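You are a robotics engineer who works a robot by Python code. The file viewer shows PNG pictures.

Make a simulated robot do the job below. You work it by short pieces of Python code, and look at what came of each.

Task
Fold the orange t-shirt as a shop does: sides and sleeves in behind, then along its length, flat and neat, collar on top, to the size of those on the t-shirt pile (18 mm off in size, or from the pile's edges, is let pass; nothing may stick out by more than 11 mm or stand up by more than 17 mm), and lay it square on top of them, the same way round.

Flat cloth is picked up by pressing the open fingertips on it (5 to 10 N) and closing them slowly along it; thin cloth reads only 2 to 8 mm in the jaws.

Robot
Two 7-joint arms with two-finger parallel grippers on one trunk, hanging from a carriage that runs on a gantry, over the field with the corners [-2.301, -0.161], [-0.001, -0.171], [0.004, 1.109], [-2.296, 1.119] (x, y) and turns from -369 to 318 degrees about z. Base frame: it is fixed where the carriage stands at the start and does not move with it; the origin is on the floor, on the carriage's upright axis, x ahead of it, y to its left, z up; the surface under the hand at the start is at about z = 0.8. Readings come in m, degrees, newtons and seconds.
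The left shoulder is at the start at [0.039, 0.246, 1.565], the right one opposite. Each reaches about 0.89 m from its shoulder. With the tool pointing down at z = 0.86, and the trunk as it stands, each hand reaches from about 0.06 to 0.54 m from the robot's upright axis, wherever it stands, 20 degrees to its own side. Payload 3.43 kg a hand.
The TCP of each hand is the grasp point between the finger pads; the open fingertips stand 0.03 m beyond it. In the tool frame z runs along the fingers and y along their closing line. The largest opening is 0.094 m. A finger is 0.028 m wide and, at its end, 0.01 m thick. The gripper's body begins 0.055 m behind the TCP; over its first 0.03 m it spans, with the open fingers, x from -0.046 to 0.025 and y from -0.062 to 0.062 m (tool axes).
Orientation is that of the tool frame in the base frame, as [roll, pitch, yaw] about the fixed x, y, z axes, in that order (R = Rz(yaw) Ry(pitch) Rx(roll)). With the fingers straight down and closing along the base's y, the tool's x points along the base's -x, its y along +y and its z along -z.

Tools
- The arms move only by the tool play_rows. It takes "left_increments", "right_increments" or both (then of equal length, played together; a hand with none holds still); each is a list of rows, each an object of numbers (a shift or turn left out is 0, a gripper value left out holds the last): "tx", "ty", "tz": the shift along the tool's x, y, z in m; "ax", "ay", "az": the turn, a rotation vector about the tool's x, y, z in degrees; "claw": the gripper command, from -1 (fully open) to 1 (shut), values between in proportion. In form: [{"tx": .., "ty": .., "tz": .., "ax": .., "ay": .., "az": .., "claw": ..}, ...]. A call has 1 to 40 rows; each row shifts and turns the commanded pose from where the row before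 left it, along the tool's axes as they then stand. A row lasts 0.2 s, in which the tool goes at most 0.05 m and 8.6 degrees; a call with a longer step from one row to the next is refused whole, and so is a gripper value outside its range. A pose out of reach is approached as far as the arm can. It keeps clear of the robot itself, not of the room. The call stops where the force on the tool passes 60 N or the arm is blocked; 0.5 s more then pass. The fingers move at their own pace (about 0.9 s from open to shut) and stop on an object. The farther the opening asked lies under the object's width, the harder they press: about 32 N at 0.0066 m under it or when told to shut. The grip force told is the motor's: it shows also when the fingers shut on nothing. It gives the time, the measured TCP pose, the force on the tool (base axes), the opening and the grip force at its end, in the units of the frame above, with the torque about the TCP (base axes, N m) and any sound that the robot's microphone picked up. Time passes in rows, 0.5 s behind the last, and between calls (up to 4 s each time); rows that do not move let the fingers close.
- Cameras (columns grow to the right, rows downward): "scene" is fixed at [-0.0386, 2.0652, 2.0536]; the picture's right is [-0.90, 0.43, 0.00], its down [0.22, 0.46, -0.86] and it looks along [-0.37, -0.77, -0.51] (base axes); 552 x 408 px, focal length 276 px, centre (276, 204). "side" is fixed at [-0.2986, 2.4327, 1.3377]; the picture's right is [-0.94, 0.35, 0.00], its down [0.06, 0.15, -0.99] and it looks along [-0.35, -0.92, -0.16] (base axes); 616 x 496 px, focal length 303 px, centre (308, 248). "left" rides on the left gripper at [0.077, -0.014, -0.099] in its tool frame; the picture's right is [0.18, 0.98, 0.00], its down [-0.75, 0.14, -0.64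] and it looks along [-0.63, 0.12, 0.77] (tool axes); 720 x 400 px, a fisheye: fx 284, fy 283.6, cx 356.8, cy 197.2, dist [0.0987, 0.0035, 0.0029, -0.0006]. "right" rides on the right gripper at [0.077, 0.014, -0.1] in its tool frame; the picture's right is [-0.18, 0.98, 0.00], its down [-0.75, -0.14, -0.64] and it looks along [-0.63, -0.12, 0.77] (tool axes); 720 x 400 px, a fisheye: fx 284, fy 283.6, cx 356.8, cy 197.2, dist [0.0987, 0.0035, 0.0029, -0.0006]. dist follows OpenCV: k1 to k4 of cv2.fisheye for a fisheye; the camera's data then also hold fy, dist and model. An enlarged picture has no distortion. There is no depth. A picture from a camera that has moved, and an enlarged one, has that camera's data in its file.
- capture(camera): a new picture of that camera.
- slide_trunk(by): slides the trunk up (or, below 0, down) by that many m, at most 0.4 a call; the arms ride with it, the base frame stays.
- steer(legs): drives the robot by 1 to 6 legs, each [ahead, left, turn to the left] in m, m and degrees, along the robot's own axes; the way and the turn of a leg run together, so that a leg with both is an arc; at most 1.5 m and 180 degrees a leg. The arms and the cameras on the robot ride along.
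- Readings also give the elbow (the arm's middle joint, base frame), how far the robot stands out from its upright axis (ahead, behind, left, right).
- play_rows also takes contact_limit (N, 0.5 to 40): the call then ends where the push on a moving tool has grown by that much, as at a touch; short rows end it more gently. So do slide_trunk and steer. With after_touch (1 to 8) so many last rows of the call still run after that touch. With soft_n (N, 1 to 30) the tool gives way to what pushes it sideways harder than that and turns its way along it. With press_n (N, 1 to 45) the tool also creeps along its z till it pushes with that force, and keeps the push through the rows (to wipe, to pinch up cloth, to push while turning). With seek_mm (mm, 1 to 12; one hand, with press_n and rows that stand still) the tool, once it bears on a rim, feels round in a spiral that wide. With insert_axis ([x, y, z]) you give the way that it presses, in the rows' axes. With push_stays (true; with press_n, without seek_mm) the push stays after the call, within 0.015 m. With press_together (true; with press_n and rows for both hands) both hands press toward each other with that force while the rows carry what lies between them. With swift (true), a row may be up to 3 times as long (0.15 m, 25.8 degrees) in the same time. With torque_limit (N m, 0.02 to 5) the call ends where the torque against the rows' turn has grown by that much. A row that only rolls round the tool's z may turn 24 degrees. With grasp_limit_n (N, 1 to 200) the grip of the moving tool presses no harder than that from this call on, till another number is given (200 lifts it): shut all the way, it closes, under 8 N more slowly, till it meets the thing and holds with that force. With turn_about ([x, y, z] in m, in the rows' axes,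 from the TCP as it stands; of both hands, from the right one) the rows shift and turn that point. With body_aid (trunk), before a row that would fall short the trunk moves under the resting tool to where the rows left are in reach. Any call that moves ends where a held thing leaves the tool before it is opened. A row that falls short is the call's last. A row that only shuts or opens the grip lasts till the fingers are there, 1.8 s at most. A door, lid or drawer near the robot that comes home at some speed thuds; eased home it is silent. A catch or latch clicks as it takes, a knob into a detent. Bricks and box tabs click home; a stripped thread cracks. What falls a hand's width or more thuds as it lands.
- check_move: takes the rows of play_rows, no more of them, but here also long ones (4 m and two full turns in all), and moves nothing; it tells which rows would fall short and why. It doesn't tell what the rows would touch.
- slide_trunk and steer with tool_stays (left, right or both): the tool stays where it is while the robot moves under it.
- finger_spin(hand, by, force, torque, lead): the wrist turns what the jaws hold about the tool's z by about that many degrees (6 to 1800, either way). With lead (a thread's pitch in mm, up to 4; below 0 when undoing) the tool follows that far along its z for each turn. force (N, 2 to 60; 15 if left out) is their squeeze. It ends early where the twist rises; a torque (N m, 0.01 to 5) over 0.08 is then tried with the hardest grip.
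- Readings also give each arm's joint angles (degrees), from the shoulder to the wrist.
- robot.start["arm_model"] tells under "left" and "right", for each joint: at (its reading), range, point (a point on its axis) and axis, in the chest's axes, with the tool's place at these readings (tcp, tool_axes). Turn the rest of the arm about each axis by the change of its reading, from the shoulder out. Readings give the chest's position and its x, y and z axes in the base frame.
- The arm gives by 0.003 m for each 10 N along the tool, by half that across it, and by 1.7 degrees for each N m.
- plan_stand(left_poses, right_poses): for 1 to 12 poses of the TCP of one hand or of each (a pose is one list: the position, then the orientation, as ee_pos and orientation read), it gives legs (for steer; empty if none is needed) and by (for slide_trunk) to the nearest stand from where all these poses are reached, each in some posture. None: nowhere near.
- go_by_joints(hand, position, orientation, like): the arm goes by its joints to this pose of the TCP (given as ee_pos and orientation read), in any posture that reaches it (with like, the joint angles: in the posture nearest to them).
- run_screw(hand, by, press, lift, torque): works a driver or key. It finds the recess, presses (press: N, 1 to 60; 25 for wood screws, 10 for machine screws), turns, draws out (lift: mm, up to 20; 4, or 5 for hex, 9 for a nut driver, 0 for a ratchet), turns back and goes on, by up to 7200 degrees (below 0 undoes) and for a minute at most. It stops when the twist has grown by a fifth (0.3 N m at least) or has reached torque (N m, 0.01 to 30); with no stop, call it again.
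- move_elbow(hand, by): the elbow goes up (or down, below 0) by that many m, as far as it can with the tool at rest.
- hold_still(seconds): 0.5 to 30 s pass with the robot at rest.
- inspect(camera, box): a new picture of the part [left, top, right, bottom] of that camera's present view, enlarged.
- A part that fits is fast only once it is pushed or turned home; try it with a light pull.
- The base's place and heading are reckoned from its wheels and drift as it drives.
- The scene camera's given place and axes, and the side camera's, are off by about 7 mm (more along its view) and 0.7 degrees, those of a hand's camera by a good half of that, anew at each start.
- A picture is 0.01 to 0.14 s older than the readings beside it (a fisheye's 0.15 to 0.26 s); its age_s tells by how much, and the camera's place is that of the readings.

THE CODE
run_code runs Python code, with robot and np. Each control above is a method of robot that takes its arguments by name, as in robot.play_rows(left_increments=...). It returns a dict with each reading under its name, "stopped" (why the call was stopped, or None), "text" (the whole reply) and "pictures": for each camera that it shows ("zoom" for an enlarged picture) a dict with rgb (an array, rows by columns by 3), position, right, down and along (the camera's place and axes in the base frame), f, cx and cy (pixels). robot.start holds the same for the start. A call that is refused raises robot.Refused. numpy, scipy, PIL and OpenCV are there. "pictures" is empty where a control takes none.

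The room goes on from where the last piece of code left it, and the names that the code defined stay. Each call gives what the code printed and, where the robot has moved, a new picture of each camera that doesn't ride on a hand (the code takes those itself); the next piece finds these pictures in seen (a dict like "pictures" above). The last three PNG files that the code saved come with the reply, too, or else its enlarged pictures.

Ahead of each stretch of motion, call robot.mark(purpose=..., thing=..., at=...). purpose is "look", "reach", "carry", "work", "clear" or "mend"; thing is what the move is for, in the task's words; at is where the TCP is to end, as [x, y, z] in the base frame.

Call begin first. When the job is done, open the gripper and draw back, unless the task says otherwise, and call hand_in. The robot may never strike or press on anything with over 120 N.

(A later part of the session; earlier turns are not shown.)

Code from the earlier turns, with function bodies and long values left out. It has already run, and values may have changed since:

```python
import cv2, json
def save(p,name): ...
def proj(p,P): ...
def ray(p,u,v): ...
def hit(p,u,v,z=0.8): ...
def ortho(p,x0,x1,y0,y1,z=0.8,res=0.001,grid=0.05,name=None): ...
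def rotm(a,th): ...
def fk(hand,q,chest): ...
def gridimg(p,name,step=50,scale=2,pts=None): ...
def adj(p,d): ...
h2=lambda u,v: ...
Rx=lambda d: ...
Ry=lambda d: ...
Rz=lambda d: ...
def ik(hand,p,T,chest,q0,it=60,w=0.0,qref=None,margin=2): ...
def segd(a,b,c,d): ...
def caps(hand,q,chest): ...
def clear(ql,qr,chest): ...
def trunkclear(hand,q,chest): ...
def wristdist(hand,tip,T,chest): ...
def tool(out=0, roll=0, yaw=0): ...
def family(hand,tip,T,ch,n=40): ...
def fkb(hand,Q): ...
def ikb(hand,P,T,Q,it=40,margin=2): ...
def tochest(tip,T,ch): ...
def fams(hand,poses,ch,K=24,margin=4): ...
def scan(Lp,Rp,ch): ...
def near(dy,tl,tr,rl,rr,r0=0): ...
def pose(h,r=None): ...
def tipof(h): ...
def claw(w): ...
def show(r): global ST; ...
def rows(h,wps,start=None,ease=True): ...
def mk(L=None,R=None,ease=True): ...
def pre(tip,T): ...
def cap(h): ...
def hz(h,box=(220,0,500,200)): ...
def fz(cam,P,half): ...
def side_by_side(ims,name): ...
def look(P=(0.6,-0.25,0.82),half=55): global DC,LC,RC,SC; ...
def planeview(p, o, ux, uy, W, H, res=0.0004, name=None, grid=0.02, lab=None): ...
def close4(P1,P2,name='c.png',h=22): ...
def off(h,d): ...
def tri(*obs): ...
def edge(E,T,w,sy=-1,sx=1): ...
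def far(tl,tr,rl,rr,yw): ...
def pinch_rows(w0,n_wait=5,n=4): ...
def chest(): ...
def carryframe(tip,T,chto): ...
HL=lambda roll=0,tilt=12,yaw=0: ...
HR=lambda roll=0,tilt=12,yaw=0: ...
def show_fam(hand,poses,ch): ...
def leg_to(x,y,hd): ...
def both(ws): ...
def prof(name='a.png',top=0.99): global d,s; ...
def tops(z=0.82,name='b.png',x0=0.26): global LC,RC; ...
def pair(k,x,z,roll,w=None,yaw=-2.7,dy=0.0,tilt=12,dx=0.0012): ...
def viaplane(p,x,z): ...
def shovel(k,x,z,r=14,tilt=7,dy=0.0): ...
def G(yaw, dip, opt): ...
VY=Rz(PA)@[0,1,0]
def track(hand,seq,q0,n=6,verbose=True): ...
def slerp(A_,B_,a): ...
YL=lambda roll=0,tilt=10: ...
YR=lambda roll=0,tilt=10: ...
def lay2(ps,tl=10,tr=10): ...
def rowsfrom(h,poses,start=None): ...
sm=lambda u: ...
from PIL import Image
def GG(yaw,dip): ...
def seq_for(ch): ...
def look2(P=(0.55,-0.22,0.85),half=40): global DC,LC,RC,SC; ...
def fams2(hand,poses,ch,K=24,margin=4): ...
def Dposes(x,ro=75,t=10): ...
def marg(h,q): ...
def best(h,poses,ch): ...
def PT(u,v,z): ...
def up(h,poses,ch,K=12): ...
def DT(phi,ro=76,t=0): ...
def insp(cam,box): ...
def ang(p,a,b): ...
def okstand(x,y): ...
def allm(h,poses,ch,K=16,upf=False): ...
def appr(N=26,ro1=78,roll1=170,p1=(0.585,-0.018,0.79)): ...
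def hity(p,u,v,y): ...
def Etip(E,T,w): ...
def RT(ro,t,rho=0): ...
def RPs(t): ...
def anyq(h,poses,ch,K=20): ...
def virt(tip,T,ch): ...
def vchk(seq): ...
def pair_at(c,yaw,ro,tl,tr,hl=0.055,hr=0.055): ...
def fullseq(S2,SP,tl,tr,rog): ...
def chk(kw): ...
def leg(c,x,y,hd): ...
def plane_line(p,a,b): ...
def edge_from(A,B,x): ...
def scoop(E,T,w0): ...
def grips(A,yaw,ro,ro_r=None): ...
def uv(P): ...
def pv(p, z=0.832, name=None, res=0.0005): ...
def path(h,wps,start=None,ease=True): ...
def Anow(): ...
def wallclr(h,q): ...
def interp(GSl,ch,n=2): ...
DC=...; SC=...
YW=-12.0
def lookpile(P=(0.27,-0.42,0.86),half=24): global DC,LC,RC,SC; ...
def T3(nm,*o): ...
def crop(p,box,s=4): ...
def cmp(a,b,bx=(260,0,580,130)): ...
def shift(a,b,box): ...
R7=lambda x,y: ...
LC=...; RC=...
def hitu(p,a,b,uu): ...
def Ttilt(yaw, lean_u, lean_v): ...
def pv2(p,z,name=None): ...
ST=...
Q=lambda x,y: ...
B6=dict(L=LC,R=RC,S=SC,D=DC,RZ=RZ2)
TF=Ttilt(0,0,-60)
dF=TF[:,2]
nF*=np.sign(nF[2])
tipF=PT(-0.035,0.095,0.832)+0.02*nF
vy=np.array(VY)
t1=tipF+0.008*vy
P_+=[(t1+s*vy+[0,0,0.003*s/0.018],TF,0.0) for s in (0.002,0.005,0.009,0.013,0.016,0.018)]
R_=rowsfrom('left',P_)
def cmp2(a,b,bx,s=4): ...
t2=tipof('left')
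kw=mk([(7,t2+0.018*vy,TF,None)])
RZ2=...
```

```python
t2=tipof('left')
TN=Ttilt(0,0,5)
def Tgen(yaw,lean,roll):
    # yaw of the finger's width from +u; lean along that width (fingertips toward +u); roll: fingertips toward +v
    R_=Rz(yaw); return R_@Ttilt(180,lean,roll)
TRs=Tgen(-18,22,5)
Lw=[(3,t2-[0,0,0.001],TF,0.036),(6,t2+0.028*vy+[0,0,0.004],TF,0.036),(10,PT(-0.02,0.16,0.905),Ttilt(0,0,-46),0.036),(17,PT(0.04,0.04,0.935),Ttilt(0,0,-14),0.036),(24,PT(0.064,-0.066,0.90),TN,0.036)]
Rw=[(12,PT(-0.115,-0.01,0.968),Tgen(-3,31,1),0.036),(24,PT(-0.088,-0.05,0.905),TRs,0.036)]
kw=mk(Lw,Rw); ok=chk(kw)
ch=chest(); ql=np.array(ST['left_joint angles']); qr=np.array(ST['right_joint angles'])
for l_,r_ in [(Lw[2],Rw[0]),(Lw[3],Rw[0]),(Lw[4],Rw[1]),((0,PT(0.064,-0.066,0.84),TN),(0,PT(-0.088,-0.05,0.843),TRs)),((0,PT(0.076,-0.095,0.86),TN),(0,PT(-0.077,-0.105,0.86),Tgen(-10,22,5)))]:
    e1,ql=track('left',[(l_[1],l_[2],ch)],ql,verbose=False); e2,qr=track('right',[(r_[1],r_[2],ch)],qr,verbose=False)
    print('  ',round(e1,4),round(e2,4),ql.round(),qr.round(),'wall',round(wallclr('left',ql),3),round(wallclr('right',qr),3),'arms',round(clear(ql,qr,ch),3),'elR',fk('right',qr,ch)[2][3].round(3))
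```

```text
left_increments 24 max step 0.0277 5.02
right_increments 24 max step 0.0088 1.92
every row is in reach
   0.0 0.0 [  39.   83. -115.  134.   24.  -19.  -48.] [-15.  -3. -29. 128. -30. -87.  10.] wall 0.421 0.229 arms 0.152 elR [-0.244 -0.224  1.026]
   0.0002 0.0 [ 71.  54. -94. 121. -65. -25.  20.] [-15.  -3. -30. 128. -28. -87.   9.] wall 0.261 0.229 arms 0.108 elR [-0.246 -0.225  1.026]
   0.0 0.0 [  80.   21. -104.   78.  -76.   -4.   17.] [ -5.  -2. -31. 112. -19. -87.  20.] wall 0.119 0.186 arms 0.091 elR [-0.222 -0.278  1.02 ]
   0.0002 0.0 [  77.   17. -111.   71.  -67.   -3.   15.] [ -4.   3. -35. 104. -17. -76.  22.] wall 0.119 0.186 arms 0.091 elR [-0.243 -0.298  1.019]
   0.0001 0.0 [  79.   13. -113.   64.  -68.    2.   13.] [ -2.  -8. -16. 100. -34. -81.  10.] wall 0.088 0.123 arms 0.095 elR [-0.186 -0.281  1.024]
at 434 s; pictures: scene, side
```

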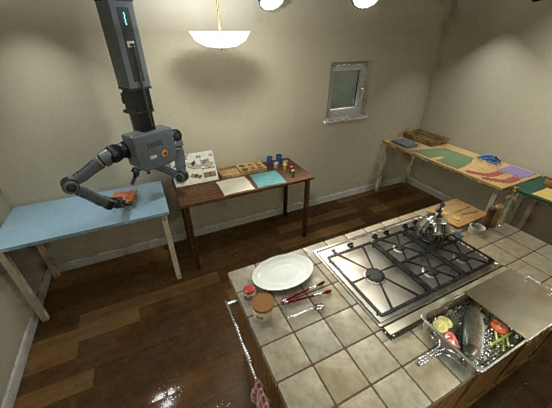

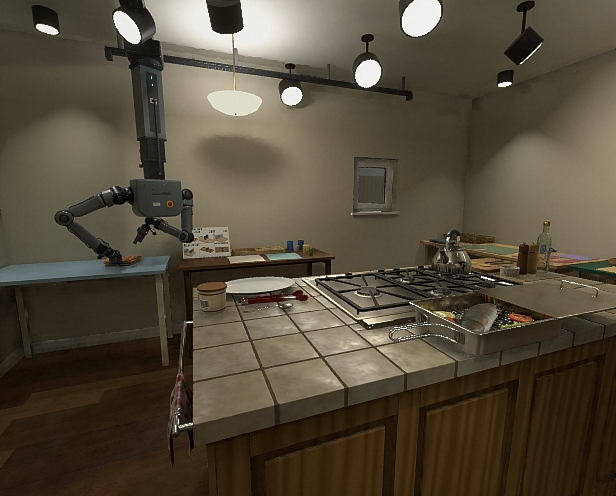

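```python
TRs=Tgen(-18,13,5)
Rw=[(12,PT(-0.115,-0.012,0.965),Tgen(-3,30,1),0.036),(24,PT(-0.088,-0.05,0.90),TRs,0.036)]
kw=mk(Lw,Rw); ok=chk(kw)
if ok:
    robot.mark(purpose='reach',thing="orange t-shirt's shoulders",at=[float(x) for x in PT(0.064,-0.069,0.93)])
    r=robot.play_rows(**kw); show(r)
    lookpile(half=20)
    LZ=hz('left',(280,10,480,210)); RZ=hz('right',(250,10,450,210))
    side_by_side([LZ['rgb'],RZ['rgb']],'z.png')
```

```text
left_increments 24 max step 0.0277 5.02
right_increments 24 max step 0.0089 2.47
every row is in reach
t 439.6 stopped: None
left tip [ 0.3124 -0.5098  0.8994] z [ 0.02  0.09 -1.  ] y [-0.21 -0.97 -0.09] F [0.7, 0.8, -0.2] w 0.0357 g 0.1 q [82, 20, -109, 79, -72, -2, 19] el [0.421, -0.299, 1.306]
right tip [ 0.1677 -0.462   0.8999] z [ 0.24 -0.04 -0.97] y [0.49 0.86 0.08] F [2.1, -0.2, 1.0] w 0.0361 g 0.0 q [-2, -8, -27, 107, -24, -96, 19] el [-0.181, -0.274, 1.027]
base [-0.0469, -0.1389, -61.3] [-0.0472, -0.1392, 1.361]
["left joints allow a turn about the tool's z of: [210.0, -160.0]", "right joints allow a turn about the tool's z of: [220.0, -10.0]", 'stops so far: 1']
at 440 s; pictures: scene, side, s.png, h.png, z.png
```

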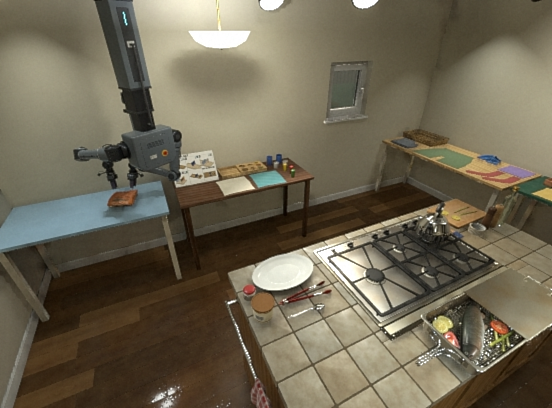

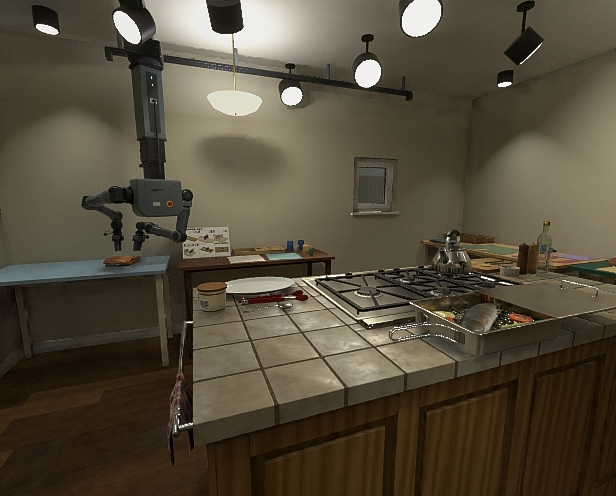

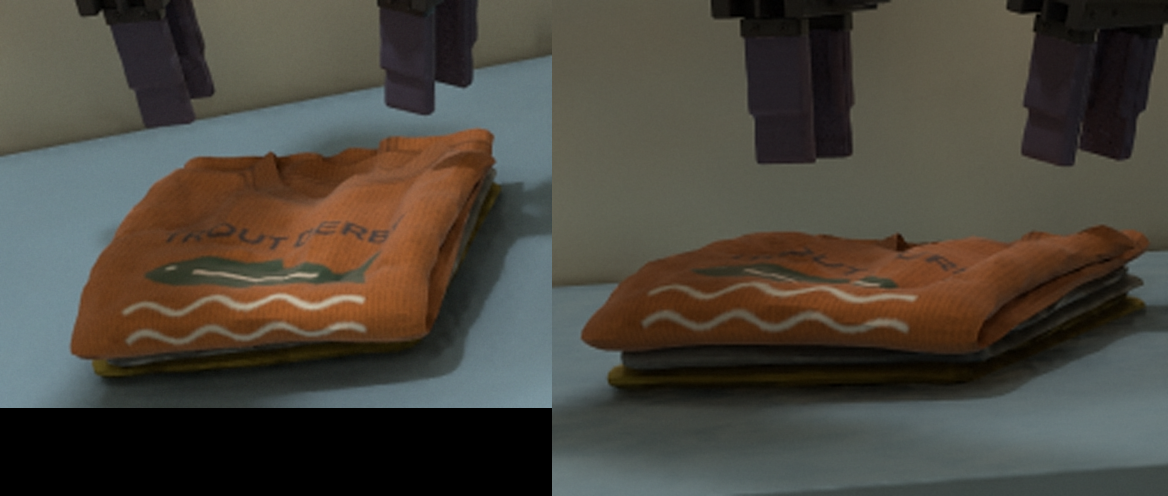

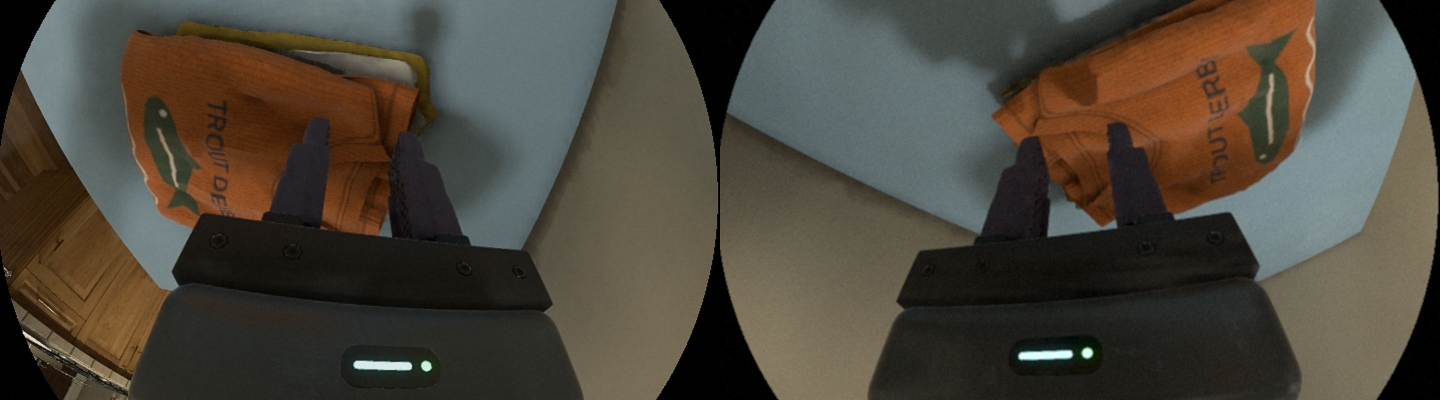

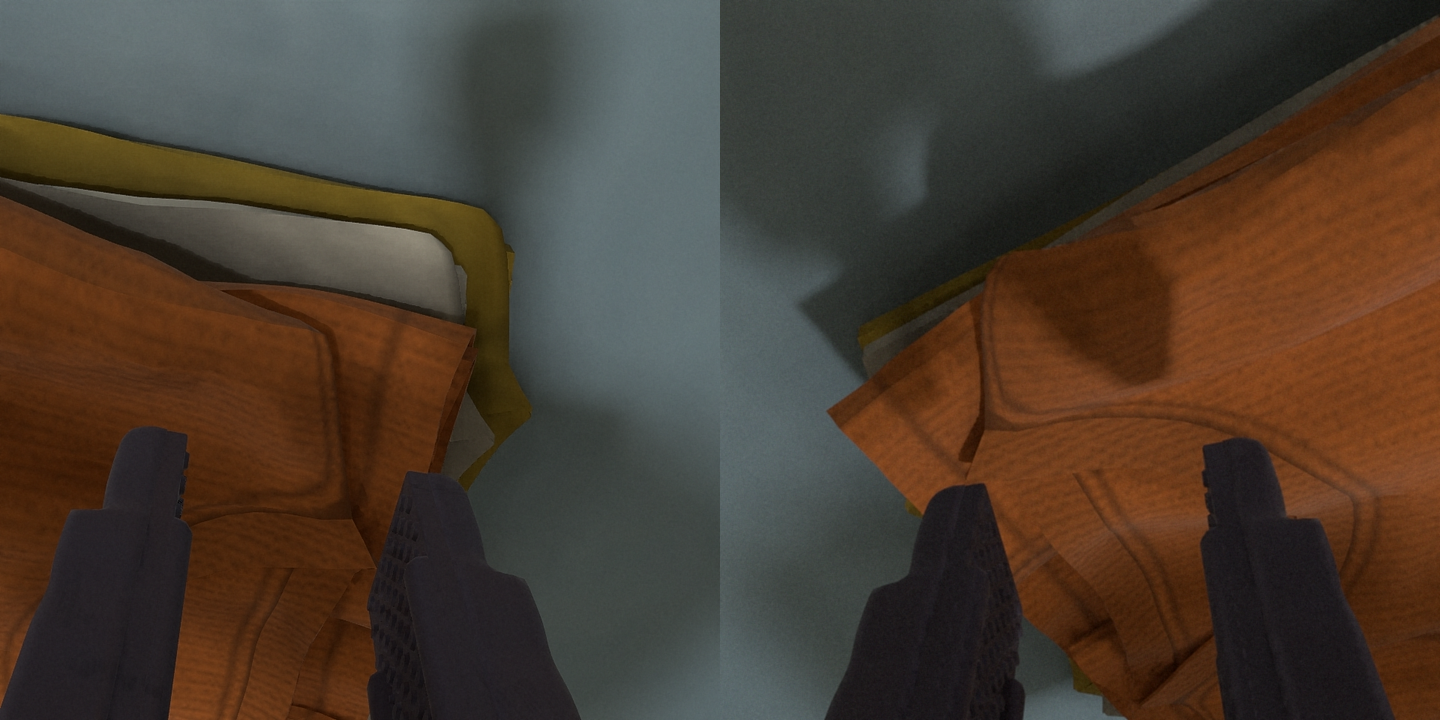

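```python
print('L cam',uv(LZ['position']),LZ['position'][2],'R cam',uv(RZ['position']),RZ['position'][2])
T3('+x seam at neck',(LZ,352,518),(RZ2,585,640))
T3('+x shoulder corner',(LZ,315,322),(RZ2,640,708))
T3('+x hem corner',(LZ,475,328),(RZ2,575,702))
T3('+x hem corner sc',(LZ,475,328),(SC,187,161))
T3('+x neckband seam',(LZ,292,568),R7(1190,662))
T3('-x neck',R7(968,481),(RZ2,412,396)); T3('-x neck sc',R7(968,481),(SC,449,145))
T3('-x seam',R7(986,428),(RZ2,443,355))
T3('-x shoulder corner',R7(999,259),(RZ2,490,204)); T3('-x shoulder corner sc',R7(999,259),(SC,494,162))
T3('-x hem',R7(827,411),(RZ2,263,272)); T3('-x hem sc',R7(827,411),(SC,491,131))
T3('eye',(LC,163,113),(RC,1263-720,157))
for nm,s,d in [('wave2 -x',(364,329),(906-552,329)),('wave2 +x',(128,342),(643-552,325)),('+x corner',(72,351),(581-552,341)),('-x corner',(428,334),(978-552,344))]:
    T3(nm,(SC,*s),(DC,*d))
for z in (0.836,0.842,0.848):
    print(z,'+x edge',[uv(hit(LZ,a,b,z)).tolist() for a,b in [(315,322),(336,360),(343,440),(352,518),(475,328),(440,440)]])
    print(z,'-x edge',[uv(hit(RZ,a,b,z)).tolist() for a,b in [(279,259),(263,300),(260,360),(266,428),(107,411)]])
```

```text
L cam [ 0.1407 -0.0627] 1.0297 R cam [-0.1873 -0.0148] 1.0097
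+x seam at neck uv [ 0.0436 -0.0829] z 0.8461 [[-6.8, -3.5], [-5.7, 1.5]]
+x shoulder corner uv [ 0.0852 -0.0698] z 0.8512 [[16.4, 8.0], [10.8, -1.5]]
+x hem corner uv [ 0.0889 -0.0995] z 0.8417 [[2.6, 1.3], [1.7, -0.5]]
+x hem corner sc uv [ 0.0892 -0.0988] z 0.8427 [[0.2, 0.8], [-5.1, 3.0]]
+x neckband seam uv [ 0.0236 -0.0731] z 0.8414 [[-3.5, -1.6], [-2.9, 1.3]]
-x neck uv [-0.098  -0.0708] z 0.8792 [[5.4, -2.8], [-6.3, 1.6]]
-x neck sc uv [-0.0744 -0.0872] z 0.8445 [[-0.4, -0.6], [-4.9, -2.2]]
-x seam uv [-0.1052 -0.0614] z 0.8785 [[8.3, -3.7], [-9.5, 1.7]]
-x shoulder corner uv [-0.1235 -0.045 ] z 0.867 [[14.4, -5.1], [-16.2, 0.8]]
-x shoulder corner sc uv [-0.1133 -0.0529] z 0.8431 [[0.2, 0.6], [3.5, 0.5]]
-x hem uv [-0.1111 -0.0946] z 0.8552 [[2.9, -2.0], [-3.8, 1.6]]
-x hem sc uv [-0.1035 -0.1032] z 0.8405 [[0.5, 0.8], [6.1, 1.2]]
eye uv [0.0446 0.0804] z 0.8602 [[1.1, -0.1], [0.9, 0.2]]
wave2 -x uv [-0.0706  0.1442] z 0.838 [[0.5, -0.5], [-0.9, 0.2]]
wave2 +x uv [0.0636 0.136 ] z 0.8424 [[0.1, -0.3], [-0.4, 0.0]]
+x corner uv [0.1026 0.1197] z 0.8314 [[-0.6, 0.0], [0.6, -0.2]]
-x corner uv [-0.1043  0.1411] z 0.828 [[0.9, -0.8], [-1.6, 0.4]]
0.836 +x edge [[0.0814, -0.0667], [0.0745, -0.0729], [0.0569, -0.0789], [0.0377, -0.0859], [0.0875, -0.1], [0.0619, -0.1005]]
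0.836 -x edge [[-0.1103, -0.0545], [-0.1049, -0.0619], [-0.094, -0.0701], [-0.0788, -0.0787], [-0.1016, -0.1055]]
0.842 +x edge [[0.0832, -0.0665], [0.0765, -0.0726], [0.0595, -0.0784], [0.0409, -0.0852], [0.0891, -0.0989], [0.0644, -0.0994]]
0.842 -x edge [[-0.1129, -0.0532], [-0.1077, -0.0603], [-0.0972, -0.0682], [-0.0826, -0.0765], [-0.1045, -0.1023]]
0.848 +x edge [[0.0851, -0.0664], [0.0786, -0.0723], [0.0621, -0.0779], [0.0441, -0.0845], [0.0908, -0.0977], [0.0668, -0.0982]]
0.848 -x edge [[-0.1156, -0.0518], [-0.1106, -0.0587], [-0.1004, -0.0662], [-0.0863, -0.0743], [-0.1075, -0.0992]]
at 440 s; pictures: none, as the robot has not moved
```

```python
TLs=Rz(15)@Ttilt(0,0,5); TRs=Tgen(-25,13,5)
nL=Rz(YW+15)@np.array([0,1.,0]); nR=Rz(YW-25)@np.array([0,1.,0])
cL=PT(0.059,-0.0665,0.840); cR=PT(-0.088,-0.061,0.841)
kw=mk([(9,cL,TLs,0.036)],[(9,cR,TRs,0.036)])
if chk(kw):
    robot.mark(purpose='reach',thing="orange t-shirt's shoulders",at=[float(x) for x in cL-0.03*TLs[:,2]])
    r=robot.play_rows(**kw); show(r)
    LZ=hz('left',(270,20,470,220)); RZ=hz('right',(250,20,450,220))
    side_by_side([LZ['rgb'],RZ['rgb']],'z.png')
```

```text
left_increments 9 max step 0.0089 2.27
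right_increments 9 max step 0.0089 1.08
every row is in reach
t 441.7 stopped: None
left tip [ 0.3085 -0.5104  0.8404] z [-0.    0.09 -1.  ] y [ 0.05 -0.99 -0.09] F [0.0, 0.1, 0.4] w 0.0357 g 0.0 q [75, 18, -108, 70, -68, -4, 28] el [0.405, -0.301, 1.264]
right tip [ 0.1662 -0.4724  0.8411] z [ 0.23 -0.07 -0.97] y [0.6  0.8  0.09] F [2.3, -0.3, 0.8] w 0.0361 g 0.2 q [0, -2, -31, 99, -19, -86, 26] el [-0.205, -0.3, 1.023]
base [-0.0469, -0.1389, -61.3] [-0.0471, -0.1393, 1.361]
["left joints allow a turn about the tool's z of: [220.0, -150.0]", "right joints allow a turn about the tool's z of: [170.0, -340.0]", 'stops so far: 1']
at 442 s; pictures: scene, side, z.png
```

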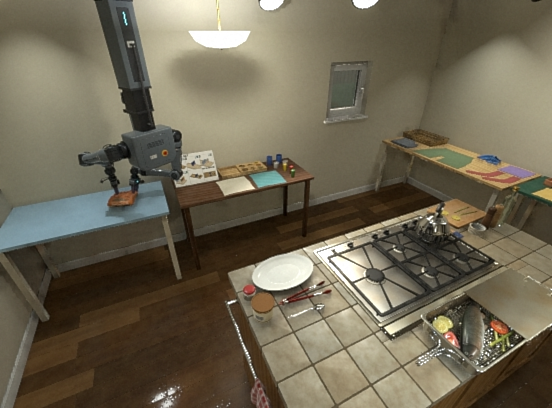

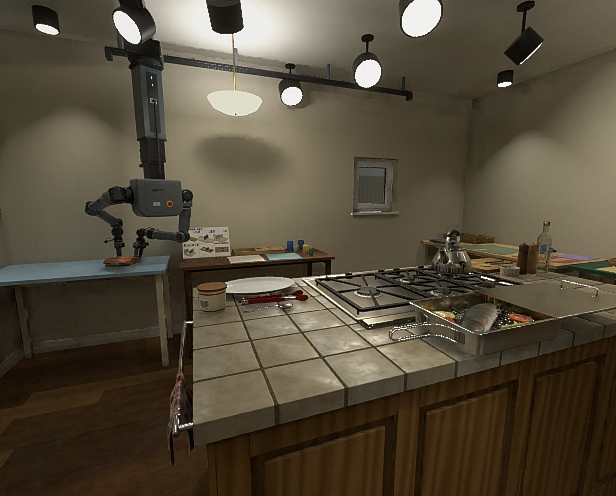

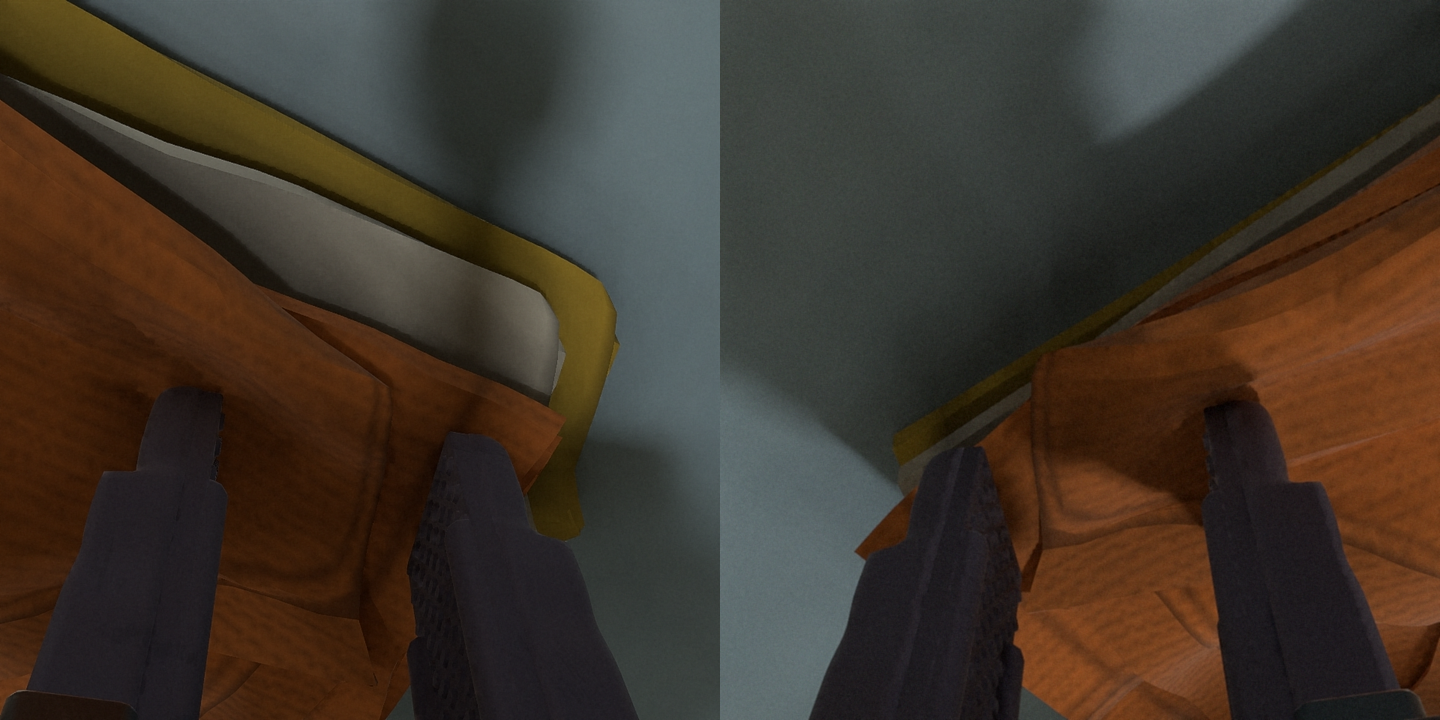

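```python
def pinchrows(h,c,T,n,dn,dz,lift):
    c0=c+[0,0,dz]; ws=[0.036,0.031,0.027,0.023,0.019,0.015]
    P_=[(c0+dn*n*i/7,T,w) for i,w in enumerate(ws)]
    P_+=[(c0+dn*n*6/7,T,0.0)]+[(c0+dn*n,T,0.0)]*5+[(c0+dn*n+[0,0,lift*k],T,0.0) for k in (0.2,0.55,0.85,1.0)]
    R_=rowsfrom(h,P_)
    for d_ in R_[6:]: d_['claw']=1.0
    return R_
kw=dict(left_increments=pinchrows('left',cL,TLs,nL,-0.004,-0.003,0.02),right_increments=pinchrows('right',cR,TRs,nR,-0.004,-0.003,0.02))
if chk(kw):
    robot.mark(purpose='work',thing="orange t-shirt's shoulders, pinched",at=[float(x) for x in cL-0.03*TLs[:,2]+[0,0,0.017]])
    r=robot.play_rows(grasp_limit_n=20,**kw); show(r)
    lookpile(half=20)
    LZ=hz('left',(270,20,470,220)); RZ=hz('right',(250,20,450,220))
    side_by_side([LZ['rgb'],RZ['rgb']],'z.png')
```

```text
left_increments 16 max step 0.007 0.2
right_increments 16 max step 0.007 0.16
every row is in reach
t 447.1 stopped: None
left tip [ 0.3086 -0.5137  0.8565] z [-0.01  0.09 -1.  ] y [ 0.05 -0.99 -0.09] F [-0.2, 0.4, -0.1] w 0.0025 g 19.5 q [76, 18, -107, 71, -70, -3, 28] el [0.407, -0.301, 1.272]
right tip [ 0.1631 -0.4756  0.8572] z [ 0.23 -0.07 -0.97] y [0.61 0.79 0.09] F [3.4, -2.6, -1.3] w 0.0023 g 19.9 q [-1, -4, -30, 101, -20, -89, 25] el [-0.202, -0.293, 1.023]
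base [-0.0469, -0.1389, -61.3] [-0.0472, -0.1393, 1.361]
["left joints allow a turn about the tool's z of: [220.0, -150.0]", "right joints allow a turn about the tool's z of: [220.0, -250.0]", 'stops so far: 1']
at 447 s; pictures: scene, side, s.png, h.png, z.png
```

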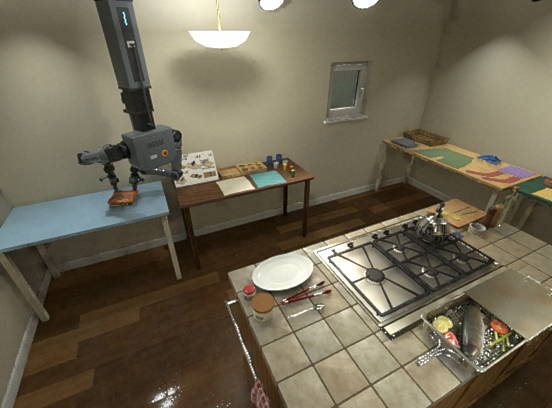

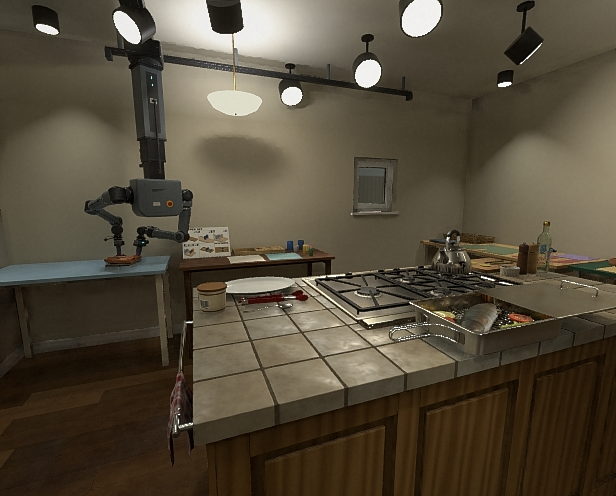

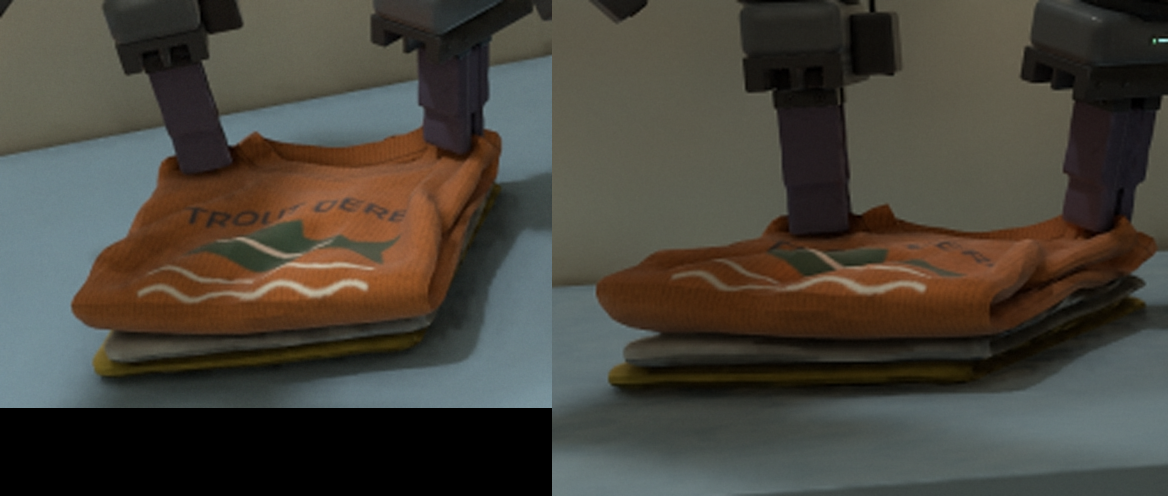

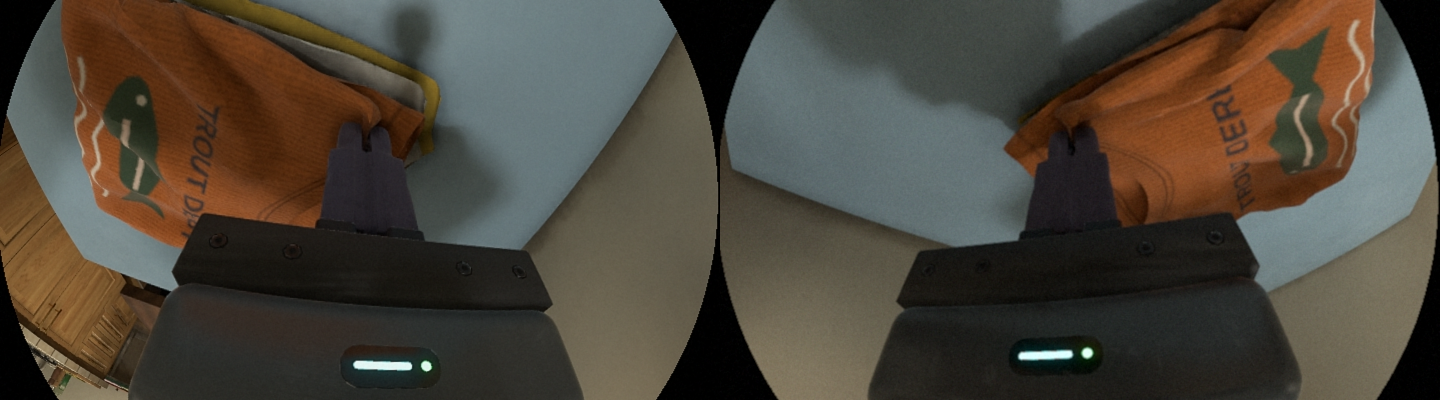

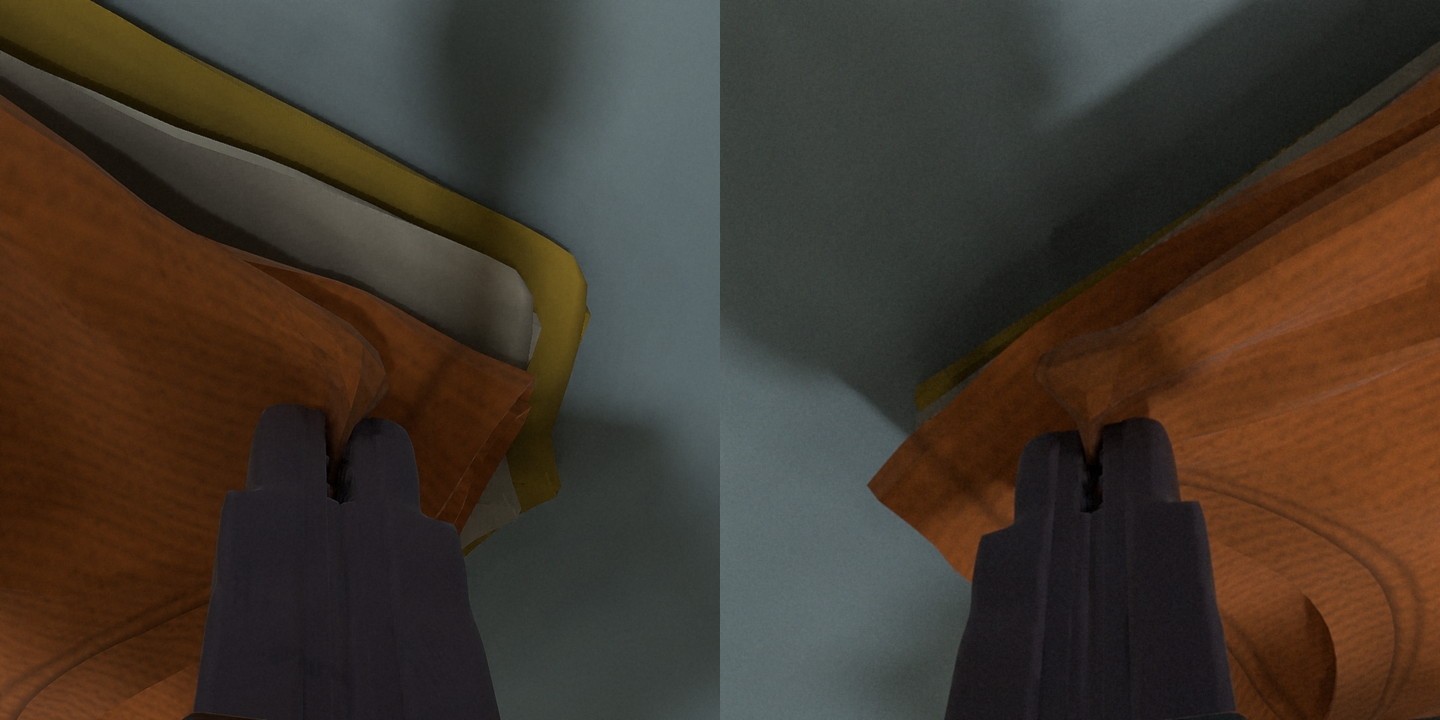

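```python
T3('eye',(LC,142,101),(RC,1292-720,167))
T3('tail bottom',(LC,165,219),(RC,1329-720,28))
T3('tail top',(RC,1265-720,57),(SC,339,236))
T3('wave1 +x',(LC,81,58),(SC,145,271)); T3('wave1 -x',(RC,1357-720,21),(SC,375,268))
for nm,s,d in [('wave2 -x',(366,288),(923-552,288)),('wave2 +x',(139,295),(673-552,276)),('+x corner',(72,308),(597-552,290)),('-x corner',(431,300),(992-552,315))]:
    T3(nm,(SC,*s),(DC,*d))
print('L',uv(tipof('left')),'R',uv(tipof('right')))
print('hem +x',uv(hit(LZ,532,374,0.841)),'hem -x',uv(hit(RZ,147,485,0.84)),'sh +x',uv(hit(LZ,380,352,0.85)),'sh -x',uv(hit(RZ,322,355,0.85)))
```

```text
eye uv [0.0344 0.056 ] z 0.8548 [[2.4, 0.2], [1.8, 0.2]]
tail bottom uv [-0.0851  0.0608] z 0.8538 [[-19.4, 3.0], [-35.8, 4.5]]
tail top uv [-0.0624  0.0526] z 0.8365 [[1.0, 2.2], [43.8, 22.7]]
wave1 +x uv [0.0541 0.0921] z 0.8678 [[-0.1, -0.4], [6.2, -2.7]]
wave1 -x uv [-0.0731  0.101 ] z 0.8556 [[0.0, 0.1], [1.1, 0.5]]
wave2 -x uv [-0.0732  0.1266] z 0.8569 [[0.8, -0.7], [-1.4, 0.3]]
wave2 +x uv [0.0542 0.1206] z 0.8657 [[0.9, -0.7], [-1.5, 0.3]]
+x corner uv [0.096  0.1132] z 0.8577 [[0.5, -0.5], [-1.0, 0.2]]
-x corner uv [-0.1046  0.12  ] z 0.8399 [[0.1, -0.3], [-0.4, 0.1]]
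L [ 0.0603 -0.0703] R [-0.0901 -0.0646]
hem +x [ 0.0922 -0.0946] hem -x [-0.1094 -0.1022] sh +x [ 0.0868 -0.0693] sh -x [-0.1156 -0.0578]
at 447 s; pictures: none, as the robot has not moved
```

```python
TLs2=Rz(4)@TLs; TRs2=Rz(4)@TRs
pL=PT(0.0603+0.013,-0.0703-0.023,0.855); pR=PT(-0.0901+0.014,-0.0646-0.035,0.856)
kw=mk([(12,pL,TLs2,None)],[(12,pR,TRs2,None)])
if chk(kw):
    robot.mark(purpose='work',thing="orange t-shirt's upper half, drawn over the hem by the shoulders",at=[float(x) for x in pL-0.03*TLs2[:,2]])
    r=robot.play_rows(**kw); show(r)
    lookpile(half=20)
    LZ=hz('left',(270,20,470,220)); RZ=hz('right',(250,20,450,220))
    side_by_side([LZ['rgb'],RZ['rgb']],'z.png')
```

```text
left_increments 12 max step 0.0029 0.45
right_increments 12 max step 0.0043 0.5
every row is in reach
t 449.8 stopped: None
left tip [ 0.316  -0.5391  0.8554] z [-0.01  0.08 -1.  ] y [ 0.12 -0.99 -0.08] F [-1.2, 1.5, -0.8] w 0.0025 g 19.6 q [76, 14, -106, 63, -70, -1, 28] el [0.391, -0.314, 1.2691]
right tip [ 0.1694 -0.5131  0.8569] z [ 0.23 -0.06 -0.97] y [0.54 0.83 0.08] F [2.8, -0.2, -0.3] w 0.0023 g 19.8 q [2, -7, -23, 97, -23, -89, 18] el [-0.178, -0.304, 1.028]
base [-0.0469, -0.1389, -61.3] [-0.0472, -0.1393, 1.361]
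["left joints allow a turn about the tool's z of: [220.0, -150.0]", "right joints allow a turn about the tool's z of: [170.0, -250.0]", 'stops so far: 1']
at 451 s; pictures: scene, side, s.png, h.png, z.png
```

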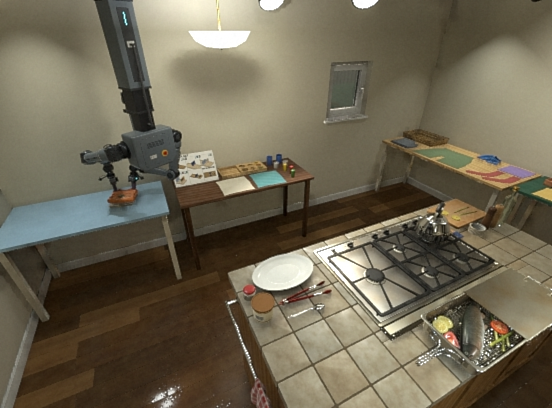

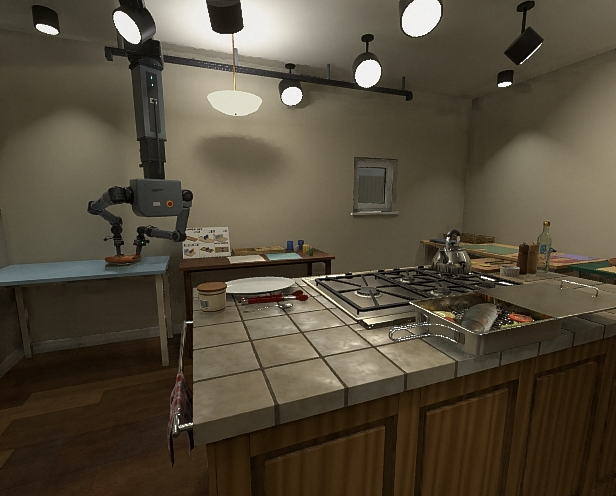

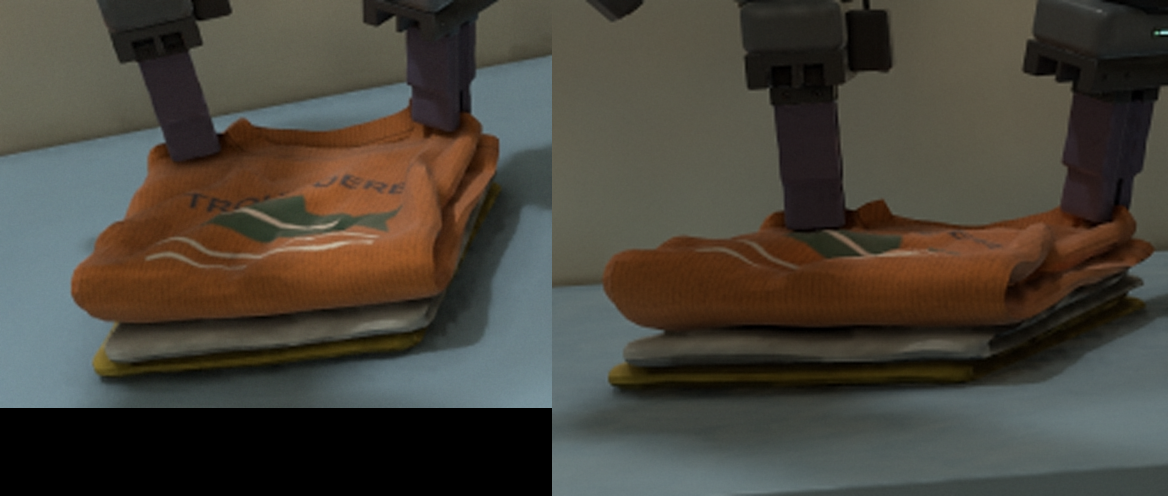

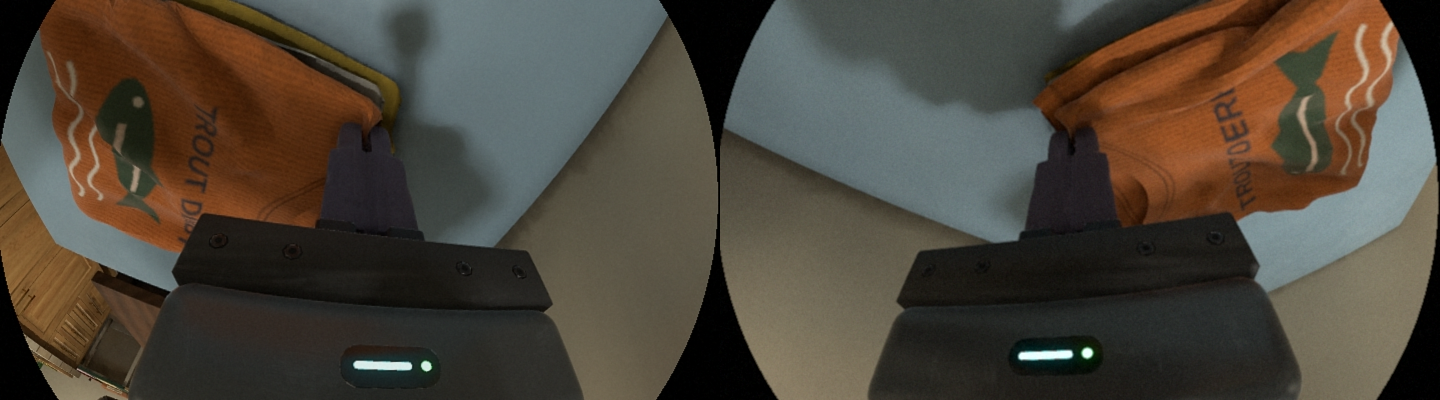

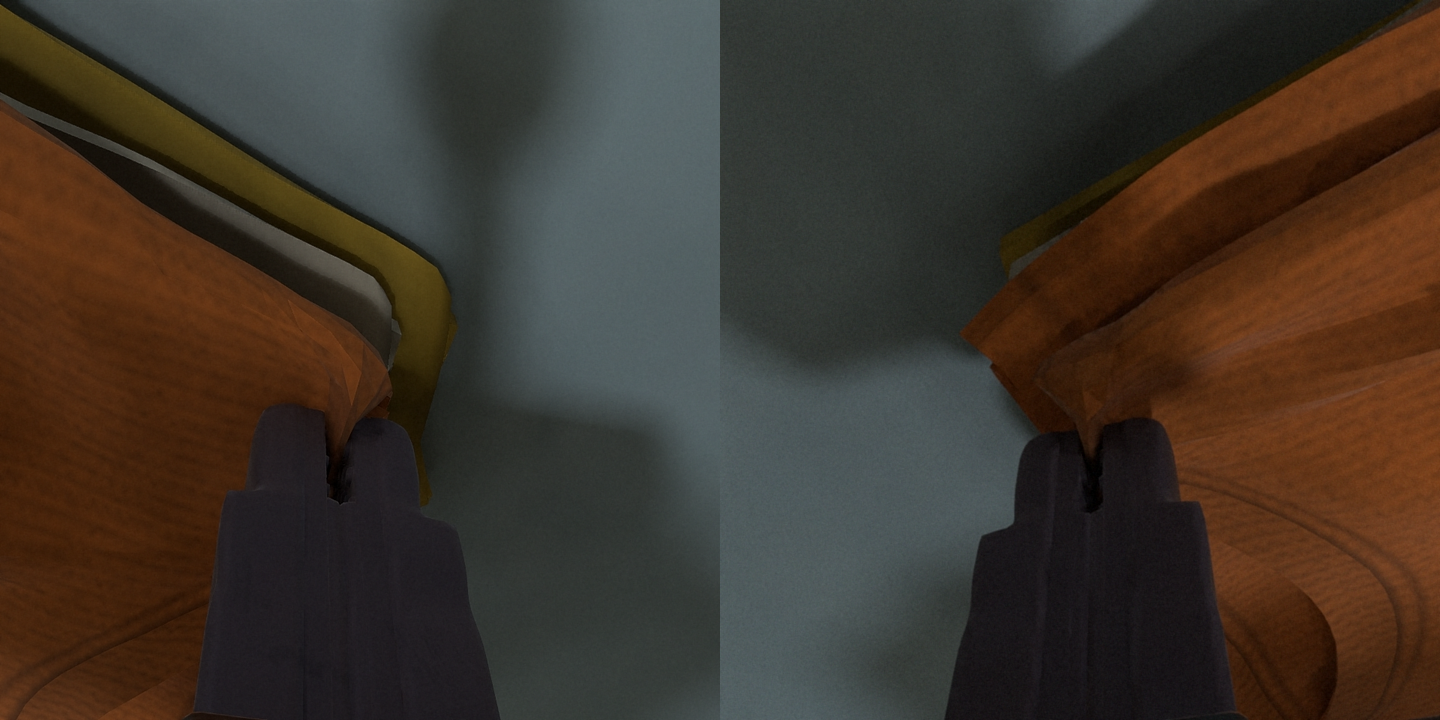

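```python
print('hem -x',uv(hit(RZ,241,335,0.84)),'sh -x',uv(hit(RZ,322,355,0.85)),'sh +x',uv(hit(LZ,380,352,0.85)))
T3('eye',(LC,138,102),(RC,1289-720,170))
kw=mk([(4,pL,TLs2,0.03),(7,pL+[0,0,0.02],TLs2,0.03),(13,PT(0.075,-0.05,0.93),Ttilt(0,0,0),0.03)],
      [(4,pR,TRs2,0.03),(7,pR+[0,0,0.02],TRs2,0.03),(13,PT(-0.08,-0.05,0.93),Tgen(-8,18,0),0.03)])
if chk(kw):
    robot.mark(purpose='clear',thing="orange t-shirt's shoulders",at=[float(x) for x in PT(0.075,-0.05,0.96)])
    r=robot.play_rows(**kw); show(r)
    lookpile(half=20)
    LZ=hz('left',(150,0,470,230)); RZ=hz('right',(250,0,570,230))
    side_by_side([LZ['rgb'],RZ['rgb']],'z.png')
```

```text
hem -x [-0.1063 -0.1061] sh -x [-0.1019 -0.0947] sh +x [ 0.0999 -0.0906]
eye uv [0.0395 0.0282] z 0.8557 [[5.8, 0.5], [4.3, 0.5]]
left_increments 13 max step 0.0149 4.5
right_increments 13 max step 0.0155 3.35
every row is in reach
t 458.1 stopped: None
left tip [ 0.3282 -0.4968  0.9302] z [-0. -0. -1.] y [-0.21 -0.98  0.  ] F [0.7, 0.1, -0.1] w 0.0297 g 0.0 q [84, 29, -106, 90, -71, -5, 20] el [0.458, -0.261, 1.321]
right tip [ 0.1756 -0.4637  0.9302] z [ 0.29 -0.1  -0.95] y [0.34 0.94 0.  ] F [1.4, -0.1, -0.7] w 0.0304 g 0.0 q [-2, -8, -29, 111, -28, -96, 14] el [-0.184, -0.278, 1.026]
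base [-0.0469, -0.1389, -61.3] [-0.047, -0.1394, 1.3601]
["left joints allow a turn about the tool's z of: [210.0, -150.0]", "right joints allow a turn about the tool's z of: [220.0, -20.0]", 'stops so far: 1']
at 458 s; pictures: scene, side, s.png, h.png, z.png
```

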